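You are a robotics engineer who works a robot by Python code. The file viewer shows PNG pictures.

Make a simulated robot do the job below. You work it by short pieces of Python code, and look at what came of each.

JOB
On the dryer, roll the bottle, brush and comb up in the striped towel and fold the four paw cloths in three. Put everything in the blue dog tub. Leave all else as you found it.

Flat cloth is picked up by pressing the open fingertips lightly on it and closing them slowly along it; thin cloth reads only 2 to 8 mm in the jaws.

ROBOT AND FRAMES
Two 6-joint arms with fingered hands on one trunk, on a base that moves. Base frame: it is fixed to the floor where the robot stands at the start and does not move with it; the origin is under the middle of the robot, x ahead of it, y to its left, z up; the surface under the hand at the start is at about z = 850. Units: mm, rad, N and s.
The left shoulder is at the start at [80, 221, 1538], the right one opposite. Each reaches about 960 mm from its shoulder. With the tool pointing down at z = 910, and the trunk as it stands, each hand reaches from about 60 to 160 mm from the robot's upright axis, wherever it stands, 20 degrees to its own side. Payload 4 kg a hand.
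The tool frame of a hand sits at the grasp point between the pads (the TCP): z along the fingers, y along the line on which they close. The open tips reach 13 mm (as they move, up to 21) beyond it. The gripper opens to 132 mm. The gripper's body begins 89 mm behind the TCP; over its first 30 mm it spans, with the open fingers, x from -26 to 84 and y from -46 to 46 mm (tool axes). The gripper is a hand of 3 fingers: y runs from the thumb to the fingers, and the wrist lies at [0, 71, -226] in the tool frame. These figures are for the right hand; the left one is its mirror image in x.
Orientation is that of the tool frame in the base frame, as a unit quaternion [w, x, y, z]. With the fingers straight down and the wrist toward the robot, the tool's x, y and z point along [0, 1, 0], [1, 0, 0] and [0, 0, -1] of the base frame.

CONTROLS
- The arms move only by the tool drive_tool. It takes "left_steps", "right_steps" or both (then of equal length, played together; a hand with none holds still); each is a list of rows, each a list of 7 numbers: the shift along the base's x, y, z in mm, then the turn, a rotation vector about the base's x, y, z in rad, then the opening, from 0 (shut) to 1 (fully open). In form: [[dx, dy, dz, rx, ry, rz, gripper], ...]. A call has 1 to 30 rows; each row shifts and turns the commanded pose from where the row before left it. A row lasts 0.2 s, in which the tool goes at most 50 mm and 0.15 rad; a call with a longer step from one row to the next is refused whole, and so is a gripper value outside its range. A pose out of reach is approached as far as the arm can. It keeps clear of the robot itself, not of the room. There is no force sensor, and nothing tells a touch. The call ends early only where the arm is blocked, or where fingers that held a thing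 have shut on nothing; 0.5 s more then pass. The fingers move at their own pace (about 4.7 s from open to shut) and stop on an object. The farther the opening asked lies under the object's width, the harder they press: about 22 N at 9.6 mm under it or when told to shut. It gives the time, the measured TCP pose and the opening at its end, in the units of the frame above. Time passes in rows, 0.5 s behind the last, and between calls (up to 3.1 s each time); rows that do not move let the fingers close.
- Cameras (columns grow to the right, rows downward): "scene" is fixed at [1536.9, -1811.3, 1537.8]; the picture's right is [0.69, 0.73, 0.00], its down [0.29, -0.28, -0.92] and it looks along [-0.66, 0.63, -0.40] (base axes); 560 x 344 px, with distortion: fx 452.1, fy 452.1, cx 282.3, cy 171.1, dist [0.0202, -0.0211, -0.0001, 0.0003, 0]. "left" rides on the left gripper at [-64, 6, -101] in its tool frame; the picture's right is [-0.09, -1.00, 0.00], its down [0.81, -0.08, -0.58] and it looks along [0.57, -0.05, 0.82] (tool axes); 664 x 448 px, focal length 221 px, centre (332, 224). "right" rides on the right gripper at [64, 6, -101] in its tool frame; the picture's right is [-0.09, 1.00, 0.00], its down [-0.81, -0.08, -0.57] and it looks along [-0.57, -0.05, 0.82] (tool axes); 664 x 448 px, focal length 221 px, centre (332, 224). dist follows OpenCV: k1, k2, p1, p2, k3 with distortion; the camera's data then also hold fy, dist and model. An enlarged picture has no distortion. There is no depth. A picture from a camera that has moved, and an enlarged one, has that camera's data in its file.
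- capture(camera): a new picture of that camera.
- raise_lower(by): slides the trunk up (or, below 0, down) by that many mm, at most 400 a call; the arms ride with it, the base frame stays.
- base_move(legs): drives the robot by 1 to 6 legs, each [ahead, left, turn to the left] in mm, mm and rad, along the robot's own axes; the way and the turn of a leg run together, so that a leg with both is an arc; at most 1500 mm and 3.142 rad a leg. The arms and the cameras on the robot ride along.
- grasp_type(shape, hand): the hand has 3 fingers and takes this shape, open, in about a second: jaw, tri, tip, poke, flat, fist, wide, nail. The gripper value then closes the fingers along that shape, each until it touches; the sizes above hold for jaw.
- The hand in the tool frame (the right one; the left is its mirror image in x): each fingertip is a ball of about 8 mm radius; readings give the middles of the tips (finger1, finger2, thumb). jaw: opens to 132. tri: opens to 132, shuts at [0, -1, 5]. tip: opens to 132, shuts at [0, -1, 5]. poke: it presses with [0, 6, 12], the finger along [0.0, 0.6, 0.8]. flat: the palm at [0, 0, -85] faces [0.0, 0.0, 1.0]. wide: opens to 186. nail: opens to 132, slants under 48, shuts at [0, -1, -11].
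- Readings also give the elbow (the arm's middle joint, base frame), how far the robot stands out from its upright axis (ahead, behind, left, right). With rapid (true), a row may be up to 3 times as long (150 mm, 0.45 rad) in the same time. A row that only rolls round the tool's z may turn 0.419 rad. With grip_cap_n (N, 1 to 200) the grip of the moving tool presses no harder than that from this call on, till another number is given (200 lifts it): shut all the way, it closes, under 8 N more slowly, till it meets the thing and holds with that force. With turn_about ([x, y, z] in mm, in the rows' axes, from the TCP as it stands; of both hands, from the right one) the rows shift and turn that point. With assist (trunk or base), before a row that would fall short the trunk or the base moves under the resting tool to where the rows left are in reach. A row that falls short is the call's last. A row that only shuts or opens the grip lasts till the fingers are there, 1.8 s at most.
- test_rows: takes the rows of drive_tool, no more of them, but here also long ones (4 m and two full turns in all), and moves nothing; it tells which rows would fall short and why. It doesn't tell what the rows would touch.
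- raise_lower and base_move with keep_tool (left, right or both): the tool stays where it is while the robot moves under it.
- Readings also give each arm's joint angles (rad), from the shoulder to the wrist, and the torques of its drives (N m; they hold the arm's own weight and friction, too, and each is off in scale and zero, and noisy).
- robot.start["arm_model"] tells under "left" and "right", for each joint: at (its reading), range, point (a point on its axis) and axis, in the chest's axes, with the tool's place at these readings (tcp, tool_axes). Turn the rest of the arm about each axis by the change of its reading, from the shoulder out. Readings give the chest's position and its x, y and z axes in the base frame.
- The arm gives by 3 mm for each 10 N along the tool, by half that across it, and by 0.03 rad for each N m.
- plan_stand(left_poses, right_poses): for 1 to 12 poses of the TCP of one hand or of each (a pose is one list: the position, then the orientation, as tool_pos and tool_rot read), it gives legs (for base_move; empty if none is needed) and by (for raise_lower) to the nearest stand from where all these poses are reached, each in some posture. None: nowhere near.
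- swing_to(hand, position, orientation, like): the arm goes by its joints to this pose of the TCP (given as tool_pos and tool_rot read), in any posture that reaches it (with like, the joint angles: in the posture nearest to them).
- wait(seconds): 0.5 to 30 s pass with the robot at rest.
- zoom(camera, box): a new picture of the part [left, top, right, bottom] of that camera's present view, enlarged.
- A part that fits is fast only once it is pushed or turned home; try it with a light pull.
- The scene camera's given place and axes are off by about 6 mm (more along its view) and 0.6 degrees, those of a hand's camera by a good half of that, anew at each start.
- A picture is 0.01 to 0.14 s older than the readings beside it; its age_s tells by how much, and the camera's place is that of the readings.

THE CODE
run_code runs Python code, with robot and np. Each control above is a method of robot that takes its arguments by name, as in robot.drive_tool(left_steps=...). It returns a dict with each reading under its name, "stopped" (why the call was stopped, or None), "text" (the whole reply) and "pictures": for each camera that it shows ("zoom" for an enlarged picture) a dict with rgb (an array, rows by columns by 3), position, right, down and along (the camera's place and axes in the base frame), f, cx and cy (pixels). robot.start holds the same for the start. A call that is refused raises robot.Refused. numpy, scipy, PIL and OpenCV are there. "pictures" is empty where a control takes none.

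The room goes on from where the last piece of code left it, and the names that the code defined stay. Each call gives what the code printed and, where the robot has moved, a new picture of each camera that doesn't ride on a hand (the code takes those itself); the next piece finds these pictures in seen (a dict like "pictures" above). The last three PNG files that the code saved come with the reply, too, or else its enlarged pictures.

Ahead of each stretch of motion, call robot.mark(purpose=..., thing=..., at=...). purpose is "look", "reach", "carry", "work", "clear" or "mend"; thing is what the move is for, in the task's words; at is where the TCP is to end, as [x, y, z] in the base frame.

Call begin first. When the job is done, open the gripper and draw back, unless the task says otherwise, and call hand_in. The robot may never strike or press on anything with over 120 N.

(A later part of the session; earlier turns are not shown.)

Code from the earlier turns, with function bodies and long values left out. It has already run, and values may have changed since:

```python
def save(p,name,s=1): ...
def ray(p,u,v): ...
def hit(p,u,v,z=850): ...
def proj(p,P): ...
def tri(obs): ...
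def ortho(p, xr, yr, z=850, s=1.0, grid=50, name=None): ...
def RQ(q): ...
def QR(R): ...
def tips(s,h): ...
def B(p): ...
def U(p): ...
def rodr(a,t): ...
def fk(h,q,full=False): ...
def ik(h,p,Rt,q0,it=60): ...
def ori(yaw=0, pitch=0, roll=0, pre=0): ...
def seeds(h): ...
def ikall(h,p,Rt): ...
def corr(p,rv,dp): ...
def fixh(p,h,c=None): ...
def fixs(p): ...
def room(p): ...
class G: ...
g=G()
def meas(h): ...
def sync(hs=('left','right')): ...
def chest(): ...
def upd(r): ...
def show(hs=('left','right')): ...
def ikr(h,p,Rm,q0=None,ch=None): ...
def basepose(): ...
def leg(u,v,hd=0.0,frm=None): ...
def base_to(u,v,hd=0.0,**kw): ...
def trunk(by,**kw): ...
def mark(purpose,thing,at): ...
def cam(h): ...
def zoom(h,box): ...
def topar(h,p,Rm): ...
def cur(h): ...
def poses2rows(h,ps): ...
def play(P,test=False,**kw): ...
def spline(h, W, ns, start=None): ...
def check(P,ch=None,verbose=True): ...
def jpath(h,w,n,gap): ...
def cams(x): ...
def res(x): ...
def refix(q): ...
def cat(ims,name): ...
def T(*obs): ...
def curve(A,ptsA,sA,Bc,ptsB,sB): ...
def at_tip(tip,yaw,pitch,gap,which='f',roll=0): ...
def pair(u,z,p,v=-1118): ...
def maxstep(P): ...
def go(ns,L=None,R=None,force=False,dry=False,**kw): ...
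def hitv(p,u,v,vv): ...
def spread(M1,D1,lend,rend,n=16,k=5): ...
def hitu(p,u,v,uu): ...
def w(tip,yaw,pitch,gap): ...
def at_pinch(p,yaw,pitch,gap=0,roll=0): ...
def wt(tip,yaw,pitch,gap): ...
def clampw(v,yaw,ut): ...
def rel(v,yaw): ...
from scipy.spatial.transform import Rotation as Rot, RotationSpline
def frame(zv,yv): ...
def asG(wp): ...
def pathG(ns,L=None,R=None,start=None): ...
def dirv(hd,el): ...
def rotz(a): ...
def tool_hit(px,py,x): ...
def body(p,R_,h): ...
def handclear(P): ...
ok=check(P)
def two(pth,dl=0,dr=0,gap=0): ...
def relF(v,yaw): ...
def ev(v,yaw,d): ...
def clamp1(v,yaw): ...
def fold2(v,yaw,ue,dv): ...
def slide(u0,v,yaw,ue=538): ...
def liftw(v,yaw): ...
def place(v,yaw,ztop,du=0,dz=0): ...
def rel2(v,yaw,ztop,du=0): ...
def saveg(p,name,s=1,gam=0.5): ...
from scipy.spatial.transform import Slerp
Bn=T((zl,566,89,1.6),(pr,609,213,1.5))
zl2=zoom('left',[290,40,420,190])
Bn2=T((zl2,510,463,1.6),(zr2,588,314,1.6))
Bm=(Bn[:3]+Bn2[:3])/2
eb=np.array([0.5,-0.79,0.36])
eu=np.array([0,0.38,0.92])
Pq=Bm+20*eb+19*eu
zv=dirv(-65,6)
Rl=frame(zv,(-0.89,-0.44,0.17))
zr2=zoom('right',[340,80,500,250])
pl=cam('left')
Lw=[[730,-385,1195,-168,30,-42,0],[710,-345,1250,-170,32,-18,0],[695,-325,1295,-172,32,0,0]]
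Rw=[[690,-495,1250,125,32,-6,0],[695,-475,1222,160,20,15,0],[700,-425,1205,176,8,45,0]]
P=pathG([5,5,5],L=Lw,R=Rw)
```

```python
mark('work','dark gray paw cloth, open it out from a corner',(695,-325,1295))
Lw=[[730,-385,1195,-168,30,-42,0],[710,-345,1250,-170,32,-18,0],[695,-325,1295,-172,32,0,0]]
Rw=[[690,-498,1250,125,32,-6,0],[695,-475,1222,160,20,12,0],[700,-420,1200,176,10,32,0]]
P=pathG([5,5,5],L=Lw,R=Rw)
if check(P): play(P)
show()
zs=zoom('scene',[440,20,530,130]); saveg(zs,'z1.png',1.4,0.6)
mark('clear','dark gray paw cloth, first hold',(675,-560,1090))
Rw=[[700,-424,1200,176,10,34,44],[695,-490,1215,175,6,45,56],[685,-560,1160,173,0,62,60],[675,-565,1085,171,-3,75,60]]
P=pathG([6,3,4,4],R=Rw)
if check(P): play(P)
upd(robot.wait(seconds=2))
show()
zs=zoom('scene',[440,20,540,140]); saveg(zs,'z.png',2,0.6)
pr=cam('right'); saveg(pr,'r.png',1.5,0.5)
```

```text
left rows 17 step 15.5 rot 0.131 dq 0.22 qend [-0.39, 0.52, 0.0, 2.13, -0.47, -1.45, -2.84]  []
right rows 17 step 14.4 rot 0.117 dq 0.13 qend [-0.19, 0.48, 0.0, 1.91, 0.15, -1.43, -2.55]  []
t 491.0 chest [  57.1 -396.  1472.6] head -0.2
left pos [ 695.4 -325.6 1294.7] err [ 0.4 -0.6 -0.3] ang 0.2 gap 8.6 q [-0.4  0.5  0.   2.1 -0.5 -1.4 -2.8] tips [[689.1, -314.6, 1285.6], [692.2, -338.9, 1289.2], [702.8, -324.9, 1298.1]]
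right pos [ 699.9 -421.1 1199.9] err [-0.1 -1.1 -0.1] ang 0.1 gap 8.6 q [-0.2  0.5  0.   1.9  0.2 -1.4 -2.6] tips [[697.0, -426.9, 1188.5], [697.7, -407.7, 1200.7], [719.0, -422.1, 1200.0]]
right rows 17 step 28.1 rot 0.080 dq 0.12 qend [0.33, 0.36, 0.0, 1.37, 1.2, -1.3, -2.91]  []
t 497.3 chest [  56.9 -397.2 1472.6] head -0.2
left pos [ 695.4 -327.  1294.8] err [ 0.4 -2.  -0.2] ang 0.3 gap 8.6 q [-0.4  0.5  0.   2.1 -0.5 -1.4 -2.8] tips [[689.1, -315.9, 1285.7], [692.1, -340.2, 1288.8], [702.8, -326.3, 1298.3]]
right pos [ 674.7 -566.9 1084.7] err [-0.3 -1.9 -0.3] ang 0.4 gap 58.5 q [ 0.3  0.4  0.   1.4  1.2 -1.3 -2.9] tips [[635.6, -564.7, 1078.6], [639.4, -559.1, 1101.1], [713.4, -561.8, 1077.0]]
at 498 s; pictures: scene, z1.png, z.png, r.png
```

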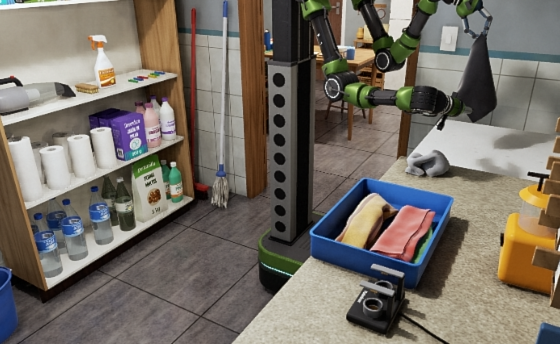

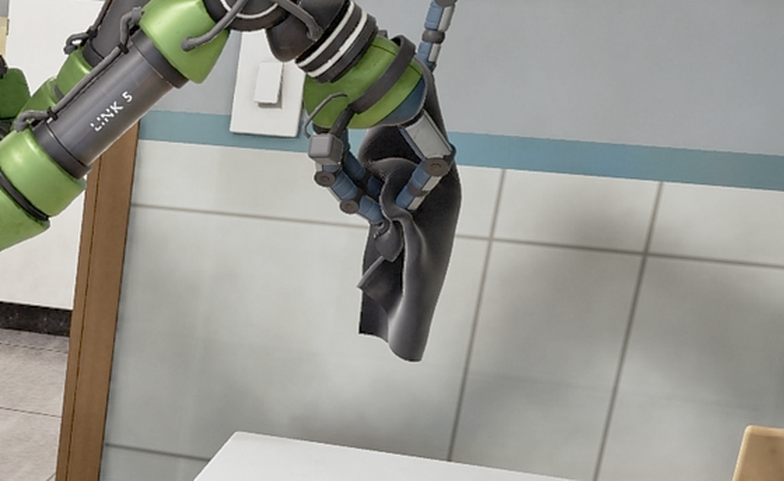

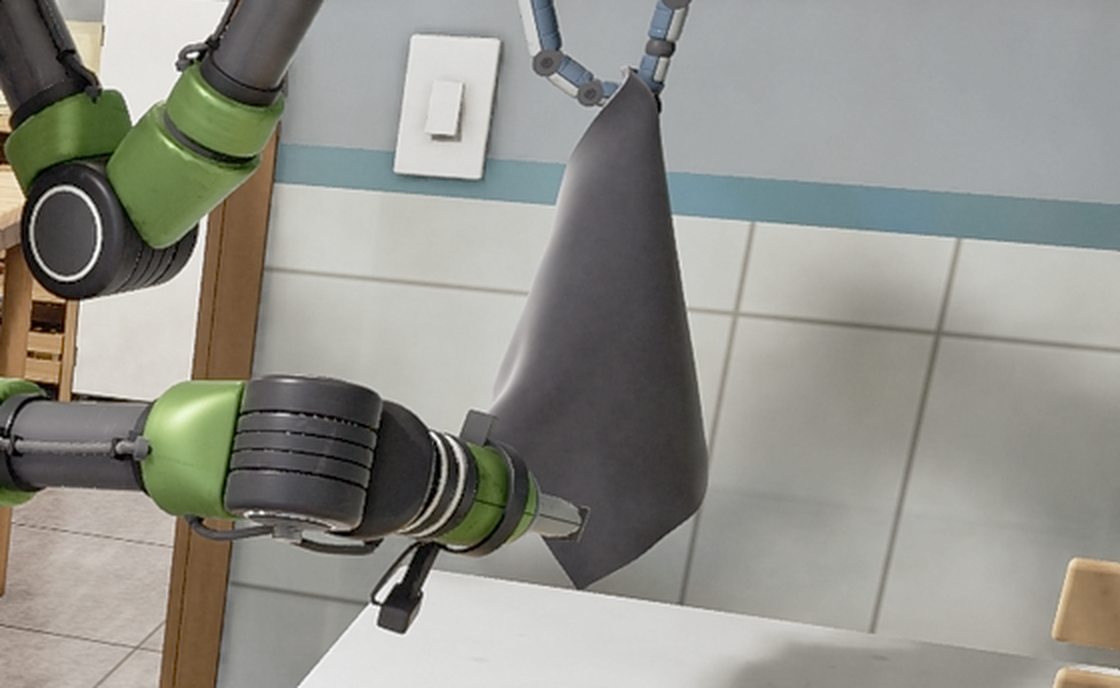

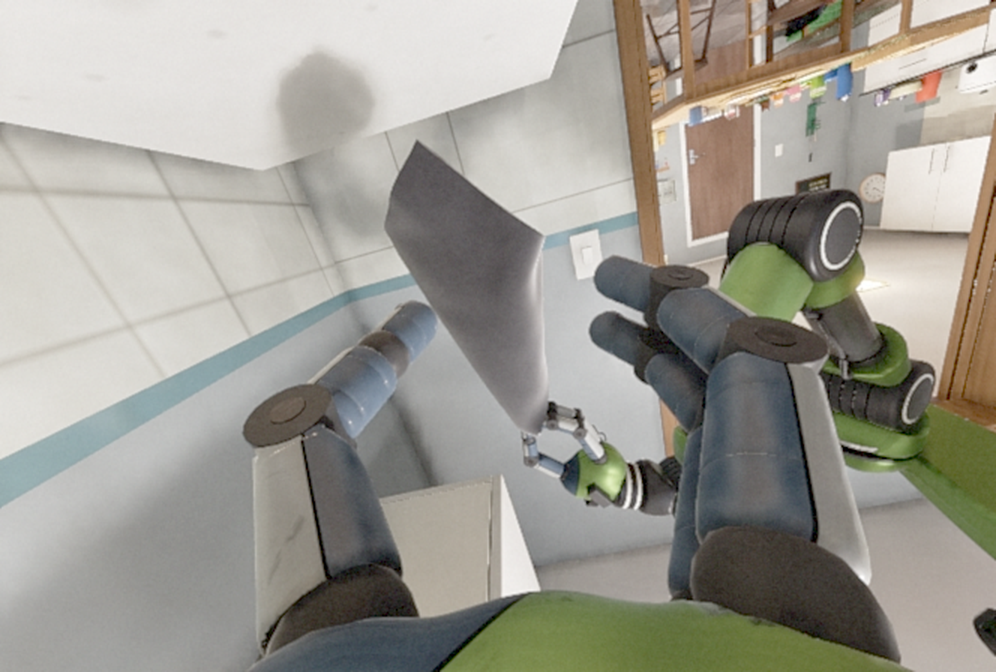

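```python
pl=cam('left'); saveg(pl,'l.png',1.5,0.5)
zr=zoom('right',[235,80,395,300]); saveg(zr,'z2.png',1.6,0.5)
zs=zoom('scene',[440,20,540,140]); saveg(zs,'z.png',2,0.6)
```

```text
at 501 s; pictures: l.png, z2.png, z.png
```

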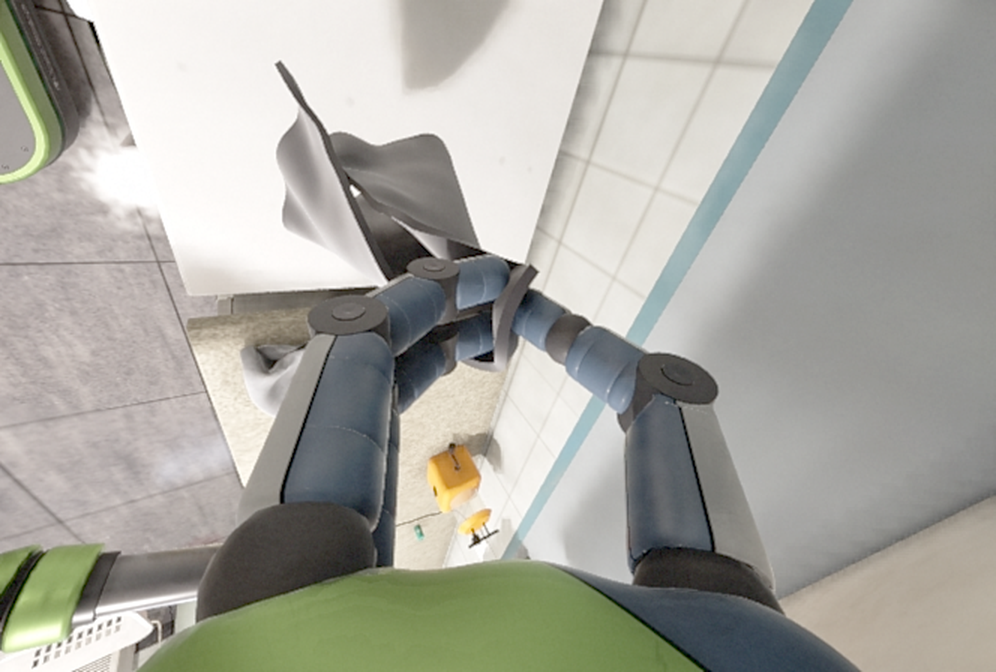

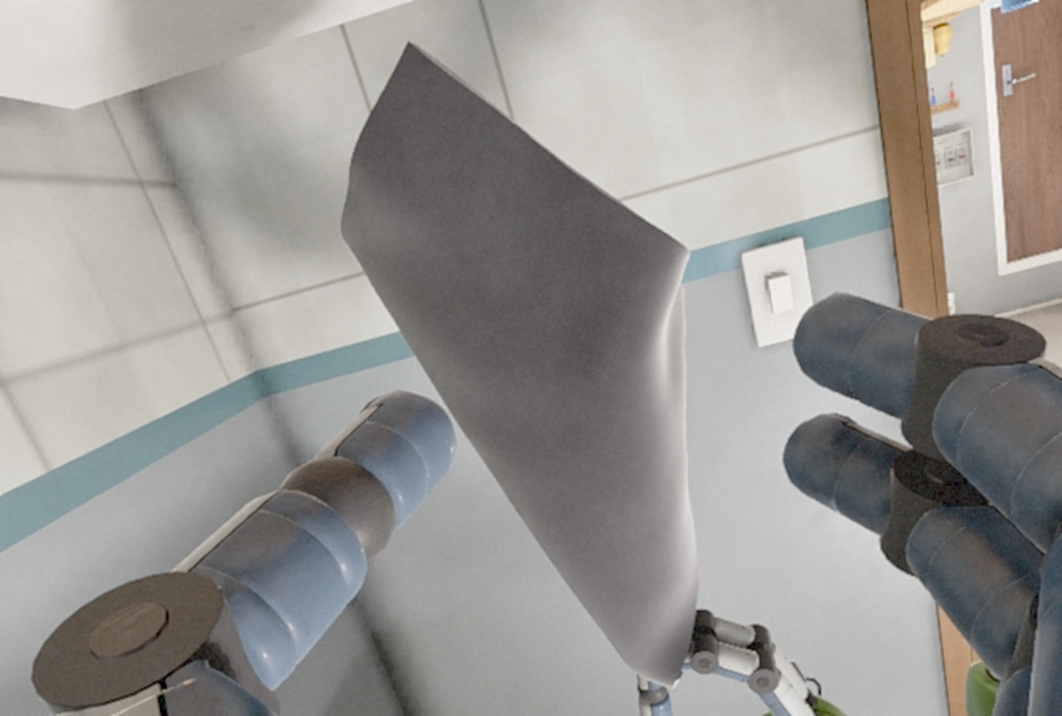

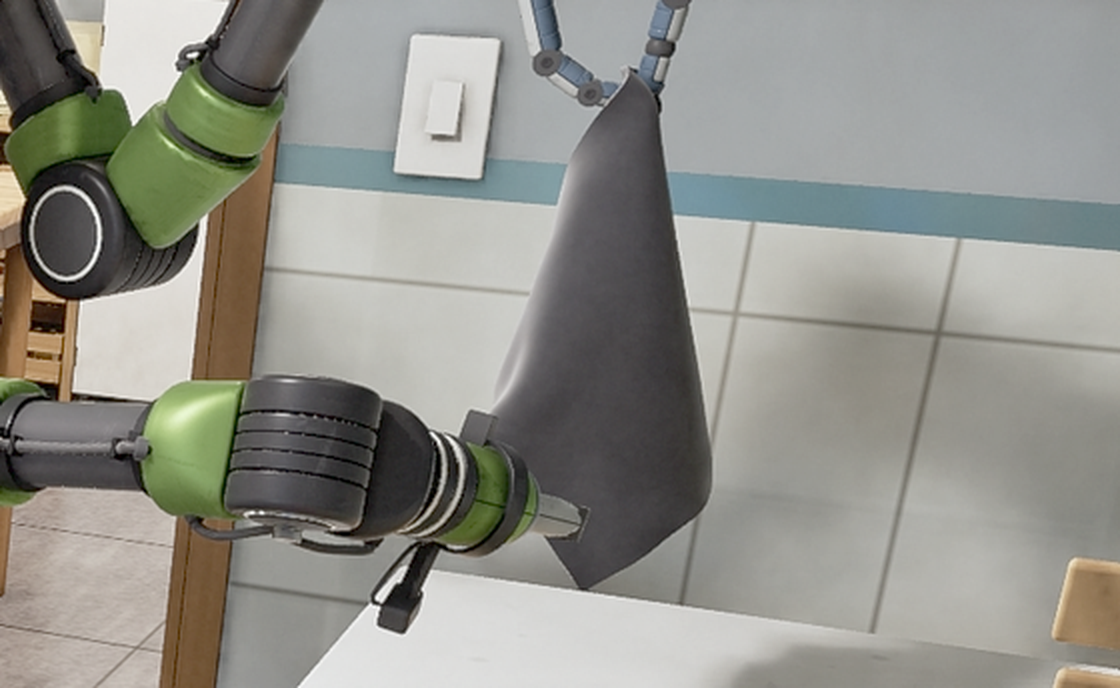

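```python
pv=np.array([697,-327,1291.])
def on_sphere(p,px,py,c,r):
    best=None
    for zz in np.arange(1280,900,-1.):
        q=hit(p,px,py,zz)
        if np.linalg.norm(q-c)>r and zz<1200: return q
Aest=on_sphere(pl,279/1.5,63/1.5,pv,222); print('A',np.round(Aest))
for px,r in [((300,108),225),((278,155),232),((284,222),245),((335,133),225),((440,138),240)]: print(px,np.round(on_sphere(pl,px[0]/1.5,px[1]/1.5,pv,r)))
print('D',np.round(T((zr,408,43,1.6),(zs,588,590,2))),'farbend',np.round(T((zr,342,232,1.6),(zs,708,500,2))), 'nearbend',np.round(T((zr,689,252,1.6),(pl,284,222,1.5))))
```

```text
A [ 647. -277. 1080.]
(300, 108) [ 657. -300. 1071.]
(278, 155) [ 640. -333. 1066.]
(284, 222) [ 639. -384. 1059.]
(335, 133) [ 679. -312. 1067.]
(440, 138) [ 765. -303. 1062.]
D [ 724. -373.  974.    0.] farbend [ 785. -334. 1032.    3.] nearbend [ 638. -378. 1075.    0.]
at 501 s; pictures: none, as the robot has not moved
```

```python
pL,RL=g.cmd['left'][0].copy(),g.cmd['left'][1].copy()
pv=pL+5*RL[:,2]
phi=130; shv=np.array([0,10,-30.])
for hdz,el in ((30,-66),(20,-72),(40,-62)):
    Rend=frame(dirv(hdz,el),rotz(phi)@np.array([RL[0,1],RL[1,1],0]))
    SL=Slerp([0,1],Rot.from_matrix([RL,Rend]))
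    ks=(0.06,0.35,0.65,0.94,1)
    Lw=[(pv+shv*k-5*SL(k).as_matrix()[:,2],SL(k).as_matrix(),0) for k in ks]
    Aq=pv+rotz(phi)@(Aest-pv)+shv
    hd=-78+phi; zv=dirv(hd,-12); Rr=frame(zv,dirv(hd+90,0))@rotz(-4)
    pre=Aq+[0,0,20]-100*zv
    r0=g.cmd['right']; SR=Slerp([0,1],Rot.from_matrix([r0[1],Rr]))
    Rw=[(r0[0]+(pre-r0[0])*k,SR(k).as_matrix(),60-14*k) for k in (0,0.1,0.45,0.9,1)]
    P=pathG([2,5,5,5,2,4],L=Lw+[None],R=Rw+[(Aq+[0,0,20]+15*zv,Rr,40)]); print(hdz,el,check(P),handclear(P).min(),np.round(Aq),np.round(pre))
```

```text
left rows 23 step 2.0 rot 0.133 dq 0.11 qend [-0.47, 0.93, 0.0, 1.47, -1.14, -2.01, -1.08] BAD [(11, 20, np.float64(0.09)), (12, 39, np.float64(0.18)), (13, 58, np.float64(0.26)), (14, 77, np.float64(0.35)), (15, 97, np.float64(0.44)), (16, 117, np.float64(0.53)), (17, 128, np.float64(0.58)), (18, 139, np.float64(0.63))]
right rows 23 step 42.9 rot 0.063 dq 0.24 qend [-0.29, 0.04, 0.0, 1.67, -0.32, -0.27, -1.44]  []
30 -66 False 176.0 [ 694. -385. 1050.] [ 634. -462. 1091.]
left rows 23 step 2.0 rot 0.135 dq 0.12 qend [-0.43, 0.97, 0.0, 1.45, -1.04, -2.01, -1.1] BAD [(10, 14, np.float64(0.06)), (11, 33, np.float64(0.15)), (12, 52, np.float64(0.24)), (13, 72, np.float64(0.33)), (14, 91, np.float64(0.42)), (15, 112, np.float64(0.51)), (16, 133, np.float64(0.6)), (17, 144, np.float64(0.65))]
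right rows 23 step 42.9 rot 0.063 dq 0.24 qend [-0.29, 0.04, 0.0, 1.67, -0.32, -0.27, -1.44]  []
20 -72 False 178.0 [ 694. -385. 1050.] [ 634. -462. 1091.]
left rows 23 step 2.0 rot 0.132 dq 0.12 qend [-0.5, 0.93, 0.0, 1.42, -1.23, -2.01, -1.06] BAD [(11, 12, np.float64(0.05)), (12, 30, np.float64(0.14)), (13, 50, np.float64(0.23)), (14, 69, np.float64(0.32)), (15, 89, np.float64(0.41)), (16, 110, np.float64(0.5)), (17, 120, np.float64(0.54)), (18, 131, np.float64(0.59))]
right rows 23 step 42.9 rot 0.063 dq 0.24 qend [-0.29, 0.04, 0.0, 1.67, -0.32, -0.27, -1.44]  []
40 -62 False 171.0 [ 694. -385. 1050.] [ 634. -462. 1091.]
at 501 s; pictures: none, as the robot has not moved
```

```python
def try_turn(phi,shv,hdz,el,elr=-20,verbose=True):
    shv=np.array(shv,float)
    Rend=frame(dirv(hdz,el),rotz(phi)@np.array([RL[0,1],RL[1,1],0]))
    SL=Slerp([0,1],Rot.from_matrix([RL,Rend]))
    ks=(0.06,0.35,0.65,0.94,1)
    Lw=[(pv+shv*k-5*SL(k).as_matrix()[:,2],SL(k).as_matrix(),0) for k in ks]
    yh=np.degrees(np.arctan2(Rend[1,1],Rend[0,1])-np.arctan2(RL[1,1],RL[0,1]))%360
    Aq=pv+rotz(phi)@(Aest-pv)+shv
    hd=-78+phi; zv=dirv(hd,elr); Rr=frame(zv,dirv(hd+90,0))@rotz(-4)
    pre=Aq+[0,0,20]-105*zv
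    r0=g.cmd['right']; SR=Slerp([0,1],Rot.from_matrix([r0[1],Rr]))
    Rw=[(r0[0]+(pre-r0[0])*k,SR(k).as_matrix(),60-14*k) for k in (0,0.1,0.45,0.9,1)]
    P=pathG([2,4,4,4,2,4],L=Lw+[None],R=Rw+[(Aq+[0,0,20]+15*zv,Rr,40)]); print(phi,shv,hdz,el,'yturn',round(yh),np.round(Rend[:,0],2)); ok=check(P); print(ok,handclear(P).min(),np.round(Aq),np.round(pre))
    return Lw,Rw
for a_ in [(100,(50,-30,-30),10,-45),(100,(50,-30,-30),20,-38),(95,(60,0,-40),10,-50),(110,(50,-20,-30),20,-35)]:
    try_turn(*a_)
```

```text
100 [ 50. -30. -30.] 10 -45 yturn 95 [0.7 0.2 0.7]
left rows 21 step 5.4 rot 0.127 dq 0.13 qend [-0.52, 0.72, 0.0, 1.63, -1.11, -2.01, -1.16] BAD [(15, 6, np.float64(0.03)), (16, 6, np.float64(0.03)), (17, 6, np.float64(0.03)), (18, 6, np.float64(0.03)), (19, 6, np.float64(0.03)), (20, 6, np.float64(0.03))]
right rows 21 step 39.0 rot 0.134 dq 0.44 qend [-0.49, 0.09, 0.0, 1.69, -1.11, -0.92, -0.74]  []
False 116.0 [ 710. -414. 1050.] [ 618. -451. 1106.]
100 [ 50. -30. -30.] 20 -38 yturn 100 [0.6 0.2 0.8]
left rows 21 step 5.5 rot 0.130 dq 0.14 qend [-0.58, 0.71, 0.0, 1.56, -1.28, -2.0, -1.06]  []
right rows 21 step 39.0 rot 0.134 dq 0.44 qend [-0.49, 0.09, 0.0, 1.69, -1.11, -0.92, -0.74]  []
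True 100.0 [ 710. -414. 1050.] [ 618. -451. 1106.]
95 [ 60.   0. -40.] 10 -50 yturn 93 [0.7 0.2 0.6]
left rows 22 step 5.9 rot 0.123 dq 0.12 qend [-0.45, 0.73, 0.0, 1.61, -1.07, -2.01, -1.28]  []
right rows 22 step 39.0 rot 0.115 dq 0.39 qend [-0.59, 0.17, 0.0, 1.56, -1.22, -1.07, -0.6]  []
True 125.0 [ 715. -380. 1040.] [ 620. -409. 1096.]
110 [ 50. -20. -30.] 20 -35 yturn 104 [0.5 0.3 0.8]
left rows 21 step 5.2 rot 0.137 dq 0.15 qend [-0.57, 0.68, 0.0, 1.59, -1.26, -2.01, -0.95]  []
right rows 21 step 38.1 rot 0.115 dq 0.38 qend [-0.41, 0.09, 0.0, 1.69, -0.93, -0.71, -0.92]  []
True 96.0 [ 720. -409. 1050.] [ 637. -462. 1106.]
at 501 s; pictures: none, as the robot has not moved
```

```python
phi=85; shv=np.array([35,-15,-30.])
Rend=frame(rotz(42)@RL[:,2],rotz(phi)@RL[:,1]); print(np.round(Rend,2))
SL=Slerp([0,1],Rot.from_matrix([RL,Rend]))
ks=(0.06,0.35,0.65,0.94,1)
Lw=[(pv+shv*k-5*SL(k).as_matrix()[:,2],SL(k).as_matrix(),0) for k in ks]
Aq=pv+rotz(phi)@(Aest-pv)+shv
hd=-78+phi+12; zv=dirv(hd,-20); Rr=frame(zv,dirv(hd+90,0))
pre=Aq+[0,0,20]-100*zv
r0=g.cmd['right']; SR=Slerp([0,1],Rot.from_matrix([r0[1],Rr]))
Rw=[(r0[0]+(pre-r0[0])*k+np.array([-30,0,0])*np.sin(np.pi*k),SR(k).as_matrix(),60-14*k) for k in (0.06,0.35,0.65,0.94,1)]
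P=pathG([2,4,4,4,2,4],L=Lw+[None],R=Rw+[(Aq+[0,0,20]+15*zv,Rr,40)]); print(check(P),handclear(P).min(),np.round(Aq),np.round(pre))
play(P,test=True)
print({k:v for k,v in g.s.items() if 'elbow' in k})
```

```text
[[ 0.9 -0.   0.4]
 [-0.1 -0.9  0.3]
 [ 0.4 -0.4 -0.8]]
left rows 20 step 4.1 rot 0.097 dq 0.10 qend [-0.55, 0.83, 0.0, 1.4, -1.35, -1.98, -1.74]  []
right rows 20 step 44.0 rot 0.094 dq 0.33 qend [-0.61, 0.08, 0.0, 1.71, -1.14, -1.11, -0.64]  []
True 150.0 [ 681. -387. 1050.] [ 592. -417. 1104.]
right hand would fall short: row 17, 18, 19, 20 (row 17: the arm would meet the other arm; short by 10.0 mm and 0.0 rad; another posture of the arm reaches the last pose; with assist the robot looks for a place from which the rows are in reach)
left fingertips at the last pose, as now bent (base frame): [[792.0, -118.0, 1254.0], [814.0, -116.0, 1264.0], [798.0, -104.0, 1267.0]]
right fingertips at the last pose, as now bent (base frame): [[755.0, -129.0, 1051.0], [762.0, -126.0, 1074.0], [803.0, -190.0, 1063.0]]
{'left_elbow': [396.0, -150.0, 1165.0], 'right_elbow': [475.0, -556.0, 1135.0]}
at 501 s; pictures: scene
```

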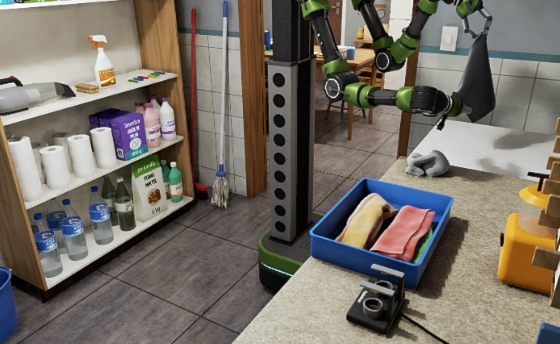

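```python
def variant(phi,shv,zrot,dh,elr,tilt=0):
    shv=np.array(shv,float)
    z0=RL[:,2]; h0=np.degrees(np.arctan2(z0[1],z0[0])); e0=np.degrees(np.arcsin(z0[2]))
    Rend=frame(dirv(h0+zrot,e0+tilt),rotz(phi)@RL[:,1])
    SL=Slerp([0,1],Rot.from_matrix([RL,Rend]))
    ks=(0.06,0.35,0.65,0.94,1)
    Lw=[(pv+shv*k-5*SL(k).as_matrix()[:,2],SL(k).as_matrix(),0) for k in ks]
    Aq=pv+rotz(phi)@(Aest-pv)+shv
    hd=-78+phi+dh; zv=dirv(hd,elr); Rr=frame(zv,dirv(hd+90,0))
    pre=Aq+[0,0,20]-100*zv
    r0=g.cmd['right']; SR=Slerp([0,1],Rot.from_matrix([r0[1],Rr]))
    Rw=[(r0[0]+(pre-r0[0])*k+np.array([-30,-20,0])*np.sin(np.pi*k),SR(k).as_matrix(),60-12*k) for k in (0.06,0.35,0.65,0.94,1)]
    P=pathG([2,4,4,4,2,4],L=Lw+[None],R=Rw+[(Aq+[0,0,20]+15*zv,Rr,40)]); print('---',phi,shv,zrot,dh,elr,tilt,np.round(Aq),np.round(pre),np.round(Rend[:,0],2)); ok=check(P)
    if ok: play(P,test=True)
    return Lw,Rw
V1=variant(90,(50,-60,-20),42,20,-12,6)
V2=variant(90,(60,-20,-20),42,25,-10,6)
```

```text
--- 90 [ 50. -60. -20.] 42 20 -12 6 [ 700. -436. 1060.] [ 617. -488. 1101.] [ 0.9 -0.1  0.5]
left rows 20 step 6.8 rot 0.100 dq 0.11 qend [-0.62, 0.92, 0.0, 1.2, -1.42, -1.99, -1.55]  []
right rows 20 step 43.0 rot 0.078 dq 0.39 qend [-0.36, -0.0, 0.0, 1.76, -0.99, -0.61, -0.73]  []
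every row is in reach
left fingertips at the last pose, as now bent (base frame): [[820.0, -157.0, 1263.0], [841.0, -154.0, 1274.0], [824.0, -143.0, 1277.0]]
right fingertips at the last pose, as now bent (base frame): [[781.0, -173.0, 1064.0], [784.0, -170.0, 1088.0], [840.0, -223.0, 1077.0]]
--- 90 [ 60. -20. -20.] 42 25 -10 6 [ 710. -396. 1060.] [ 631. -455. 1097.] [ 0.9 -0.1  0.5]
left rows 20 step 5.6 rot 0.100 dq 0.11 qend [-0.55, 0.88, 0.0, 1.28, -1.41, -1.95, -1.6]  []
right rows 20 step 42.2 rot 0.072 dq 0.40 qend [-0.4, 0.05, 0.0, 1.68, -1.01, -0.54, -0.68]  []
every row is in reach
left fingertips at the last pose, as now bent (base frame): [[818.0, -115.0, 1263.0], [839.0, -113.0, 1274.0], [822.0, -102.0, 1277.0]]
right fingertips at the last pose, as now bent (base frame): [[776.0, -132.0, 1065.0], [779.0, -130.0, 1088.0], [839.0, -177.0, 1077.0]]
at 501 s; pictures: scene
```

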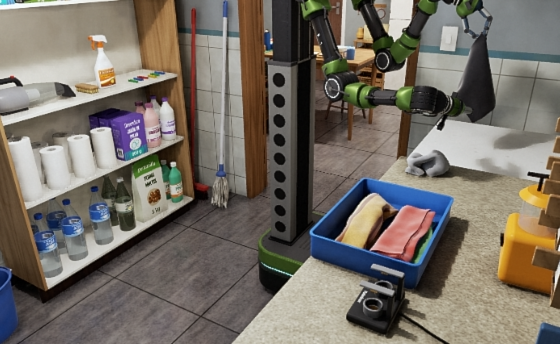

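```python
pr=cam('right'); cab=hitv(pr,500/1.5,477/1.5,195); print('cabinet corner',np.round(cab))
Lw,Rw=variant(90,(50,-45,-20),42,20,-12,6)
P=pathG([2,5,5,5,2],L=Lw,R=Rw)
if cab[0]>730 or cab[2]>1560:
    mark('reach','dark gray paw cloth, second corner',(705,-415,1080))
    play(P)
    upd(robot.wait(seconds=2))
show()
zs=zoom('scene',[440,30,540,140]); saveg(zs,'z.png',2,0.6)
pr=cam('right'); saveg(pr,'r.png',1.5,0.5)
pl=cam('left'); saveg(pl,'l.png',1.5,0.5)
```

```text
cabinet corner [ 887.  195. 1842.]
--- 90 [ 50. -45. -20.] 42 20 -12 6 [ 700. -421. 1060.] [ 617. -473. 1101.] [ 0.9 -0.1  0.5]
left rows 20 step 6.0 rot 0.100 dq 0.11 qend [-0.6, 0.89, 0.0, 1.25, -1.42, -1.98, -1.58]  []
right rows 20 step 42.8 rot 0.078 dq 0.39 qend [-0.4, 0.01, 0.0, 1.74, -1.02, -0.64, -0.69]  []
every row is in reach
left fingertips at the last pose, as now bent (base frame): [[816.0, -142.0, 1263.0], [837.0, -140.0, 1274.0], [820.0, -129.0, 1277.0]]
right fingertips at the last pose, as now bent (base frame): [[777.0, -158.0, 1064.0], [780.0, -156.0, 1088.0], [836.0, -208.0, 1077.0]]
t 507.8 chest [  56.2 -397.2 1472.6] head -0.2
left pos [ 745.2 -373.7 1275. ] err [-0.1 -1.6  0.3] ang 0.4 gap 5.7 q [-0.6  0.9  0.   1.3 -1.4 -2.  -1.6] tips [[736.9, -378.0, 1262.5], [758.0, -381.2, 1274.1], [745.3, -366.4, 1276.1]]
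right pos [ 616.6 -474.7 1100.8] err [-0.5 -1.7  0. ] ang 0.1 gap 47.5 q [-0.3 -0.3  0.   2.1 -0.9 -0.6 -0.8] tips [[602.5, -445.4, 1087.7], [605.3, -442.7, 1111.3], [637.5, -500.5, 1099.2]]
at 508 s; pictures: scene, z.png, r.png, l.png
```

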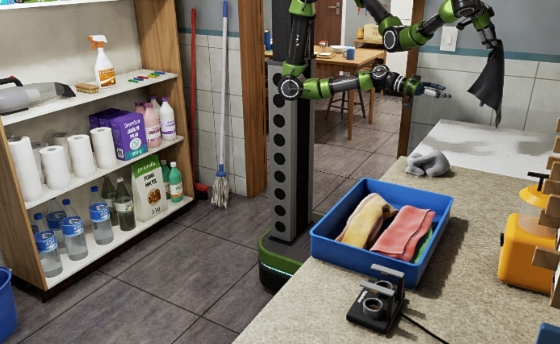

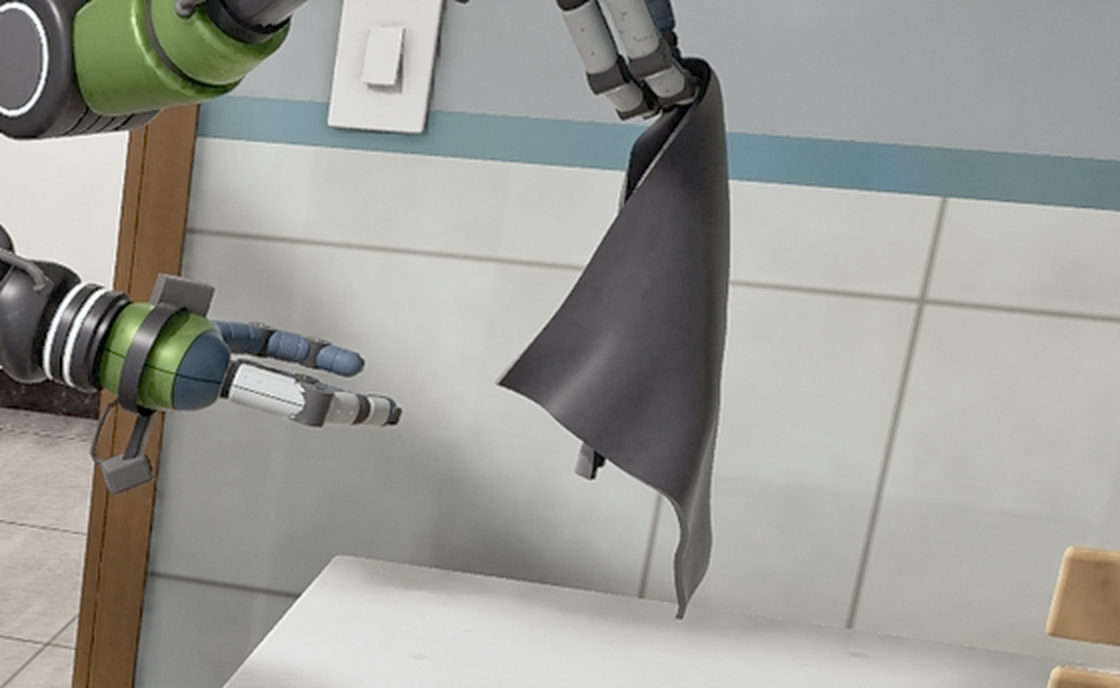

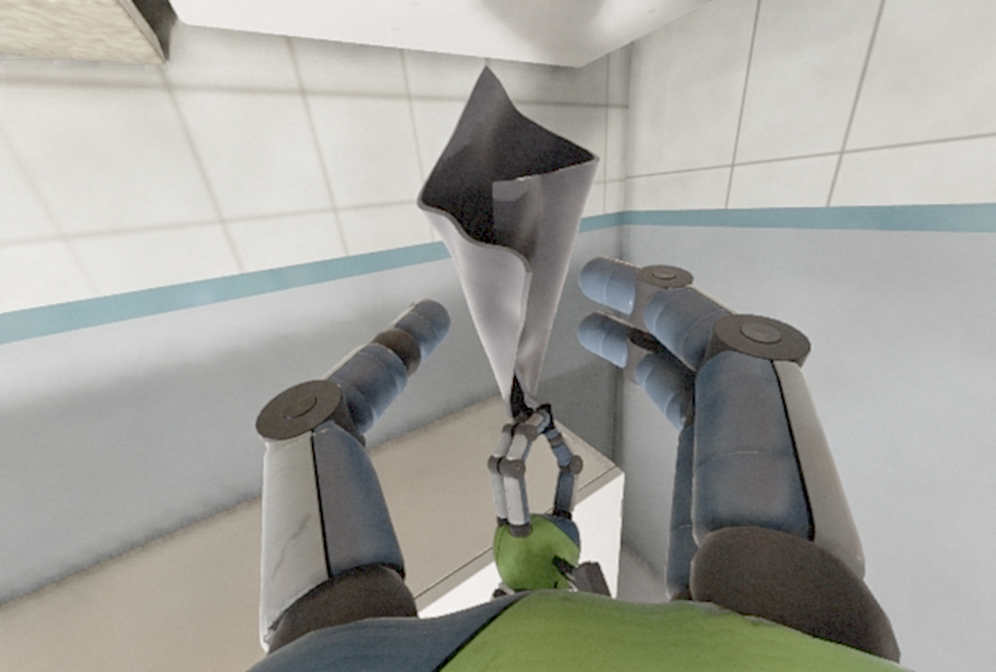

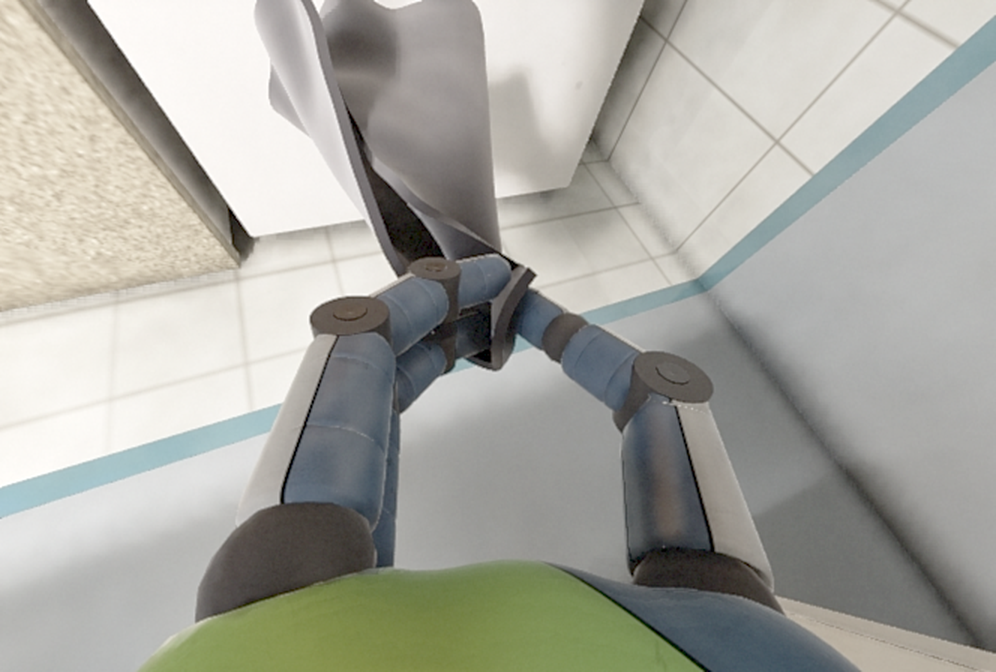

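```python
print(np.round(T((pr,528,266,1.5),(zs,499,382,2)),1))
zr=zoom('right',[270,100,410,240]); saveg(zr,'z2.png',1.6,0.5)
zs=zoom('scene',[455,60,515,120]); saveg(zs,'z.png',1.6,0.6)
```

```text
[ 688.2 -414.7 1102.3    2. ]
at 508 s; pictures: z2.png, z.png
```

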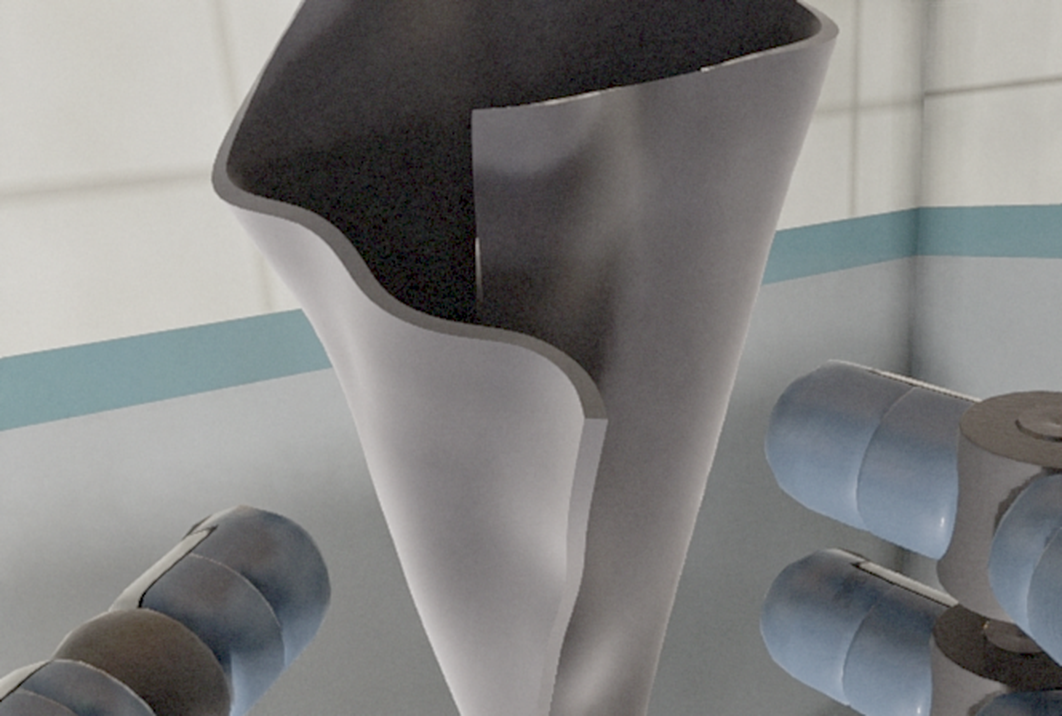

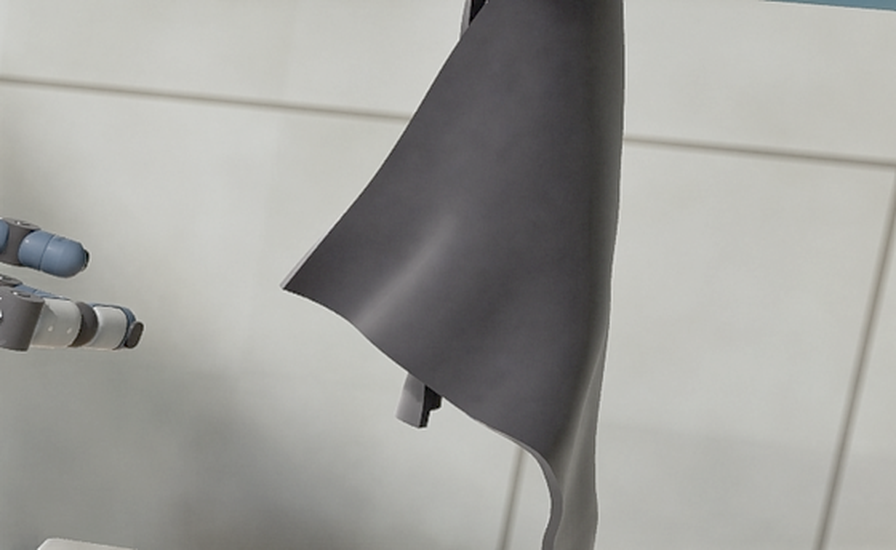

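```python
An=T((zr,595,418,1.6),(zs,282,287,1.6)); print(np.round(An,1))
print('bottom'); _=curve(zr,[(575,372),(540,345),(480,332),(400,310),(310,220)],1.6,zs,[(282,287),(320,305),(350,322),(410,370),(480,422),(545,455)],1.6)
print('up'); _=curve(zr,[(585,480),(577,550),(565,630),(548,700)],1.6,zs,[(282,287),(320,240),(365,185),(410,120),(465,30)],1.6)
print('E',np.round(T((zr,474,112,1.6),(zs,423,427,1.6)),1))
```

```text
[ 686.5 -416.5 1103.8    0.1]
bottom
(575, 372) [[699.2, -411.5, 1097.8]]
(540, 345) [[709.7, -412.1, 1093.5]]
(480, 332) [[719.4, -419.7, 1090.5]]
(400, 310) [[732.6, -430.2, 1085.4]]
(310, 220) [[763.5, -433.9, 1067.6]]
up
(585, 480) [[693.9, -414.5, 1117.3]]
(577, 550) [[703.7, -410.9, 1134.7]]
(565, 630) [[715.1, -408.0, 1157.1]]
(548, 700) [[724.4, -408.4, 1177.9]]
E [ 746.4 -400.5 1049.7    0.2]
at 508 s; pictures: none, as the robot has not moved
```

```python
eb=np.array([0.91,0.08,-0.4]); eu=np.array([0.47,0.16,0.87])
Pq=An[:3]+19*eb+20*eu+np.array([0.5,0.5,0]); print(np.round(Pq))
zv=dirv(24,-16); Rr=frame(zv,(-0.38,0.92,-0.06))
P=pathG([4,4,6,2],R=[(Pq-50*zv,Rr,44),(Pq-5*zv,Rr,38),(Pq-5*zv,Rr,0),(Pq-5*zv,Rr,0)])
ok=check(P); play(P,test=True)
```

```text
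[ 714. -411. 1114.]
right rows 16 step 22.2 rot 0.038 dq 0.10 qend [-0.48, 0.05, 0.0, 1.84, -1.04, -0.91, -0.81]  []
every row is in reach
right fingertips at the last pose, as now bent (base frame): [[781.0, -161.0, 1100.0], [784.0, -156.0, 1124.0], [825.0, -208.0, 1116.0]]
at 508 s; pictures: scene
```

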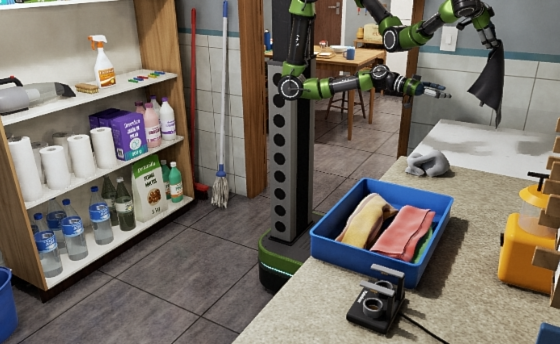

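```python
play(P,grip_cap_n=12)
show()
pr=cam('right'); saveg(pr,'r.png',1.5,0.5)
zs=zoom('scene',[440,30,540,140]); saveg(zs,'z.png',1.6,0.6)
P=spread(np.array([495,-396,1125.]),208,(-180,0,0),(180,0,0),n=20)
ok=check(P); print(handclear(P)); print([np.round(a_[0]-b_[0]).tolist() for a_,b_ in zip(P['left'],P['right'])][::3]); print([round(np.linalg.norm(a_[0]+5*a_[1][:,2]-b_[0]-5*b_[1][:,2])) for a_,b_ in zip(P['left'],P['right'])])
play(P,test=True)
```

```text
t 513.3 chest [  56.8 -396.8 1472.6] head -0.2
left pos [ 745.8 -373.  1274.9] err [ 0.4 -0.9  0.2] ang 0.4 gap 5.7 q [-0.6  0.9  0.   1.3 -1.4 -2.  -1.6] tips [[737.4, -377.3, 1262.4], [758.6, -380.5, 1274.0], [745.9, -365.7, 1276.0]]
right pos [ 709.1 -414.9 1114.8] err [-0.2 -1.6 -0.2] ang 0.1 gap 7.5 q [-0.5  0.   0.   1.9 -1.  -0.9 -0.8] tips [[705.3, -407.6, 1102.2], [712.4, -403.9, 1124.9], [712.3, -420.7, 1114.8]]
left rows 20 step 19.1 rot 0.106 dq 0.09 qend [-0.38, 0.1, 0.0, 2.39, -0.25, -1.81, -2.91]  []
right rows 20 step 14.6 rot 0.105 dq 0.17 qend [-0.39, 0.1, 0.0, 2.38, -0.25, -1.81, -2.9]  []
[115. 111. 106. 101.  96.  92.  89.  88.  89.  80.  73.  68.  66.  66.  67.  70.  74.  77.  81.  84.]
[[36.0, 47.0, 158.0], [34.0, 74.0, 150.0], [30.0, 108.0, 134.0], [24.0, 142.0, 108.0], [17.0, 173.0, 75.0], [9.0, 194.0, 39.0], [2.0, 206.0, 8.0]]
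[166, 167, 168, 169, 170, 171, 173, 174, 177, 179, 182, 185, 188, 191, 195, 198, 201, 204, 206, 208]
every row is in reach
left fingertips at the last pose, as now bent (base frame): [[548.0, -125.0, 1121.0], [556.0, -148.0, 1121.0], [566.0, -132.0, 1123.0]]
right fingertips at the last pose, as now bent (base frame): [[617.0, -346.0, 1122.0], [610.0, -323.0, 1121.0], [628.0, -330.0, 1124.0]]
at 514 s; pictures: scene, r.png, z.png
```

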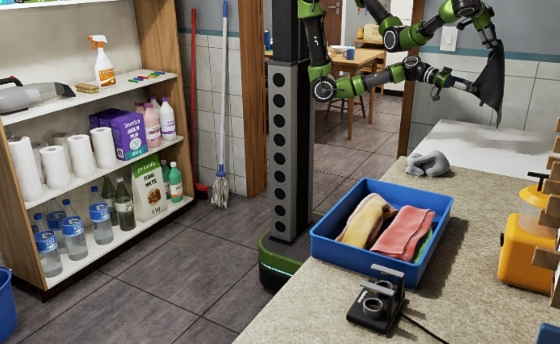

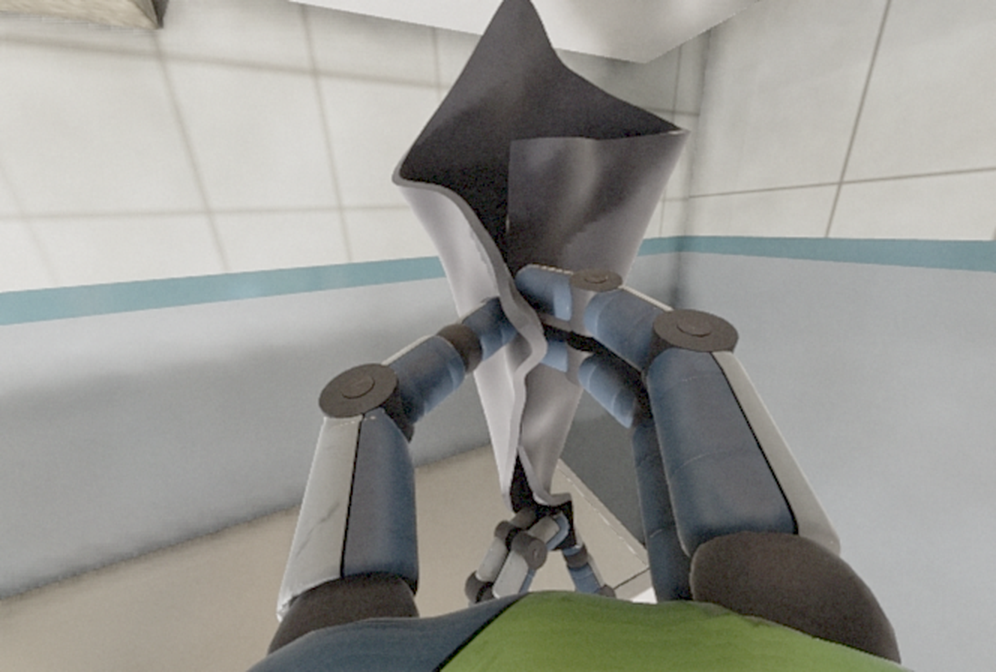

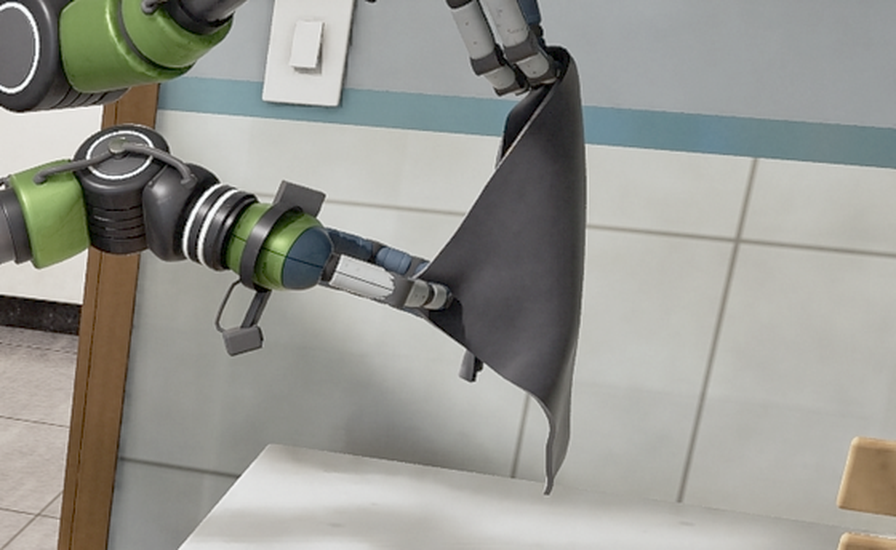

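```python
mark('work','dark gray paw cloth, spread it',(495,-396,1125))
P=spread(np.array([495,-396,1125.]),212,(-180,0,0),(180,0,0),n=20)
if check(P): play(P)
show()
zs=zoom('scene',[390,50,490,160]); saveg(zs,'z.png',1.6,0.6)
pl=cam('left'); saveg(pl,'l.png',1.3,0.6)
pr=cam('right'); saveg(pr,'r.png',1.3,0.6)
```

```text
left rows 20 step 19.1 rot 0.106 dq 0.10 qend [-0.37, 0.1, 0.0, 2.39, -0.24, -1.81, -2.91]  []
right rows 20 step 14.7 rot 0.105 dq 0.17 qend [-0.38, 0.1, 0.0, 2.38, -0.25, -1.81, -2.91]  []
t 519.0 chest [  55.4 -395.9 1472.6] head -0.2
left pos [ 495.2 -290.6 1124.9] err [ 0.2 -0.6 -0.1] ang 0.3 gap 5.1 q [-0.4  0.1  0.   2.4 -0.2 -1.8 -2.9] tips [[486.7, -278.3, 1120.6], [487.1, -302.6, 1121.5], [501.5, -290.6, 1123.6]]
right pos [ 494.7 -502.8 1125.6] err [-0.3 -0.8  0.6] ang 0.3 gap 5.9 q [-0.4  0.1  0.   2.4 -0.2 -1.8 -2.9] tips [[487.0, -513.9, 1121.2], [487.7, -490.9, 1121.6], [501.2, -502.8, 1124.3]]
at 520 s; pictures: scene, z.png, l.png, r.png
```

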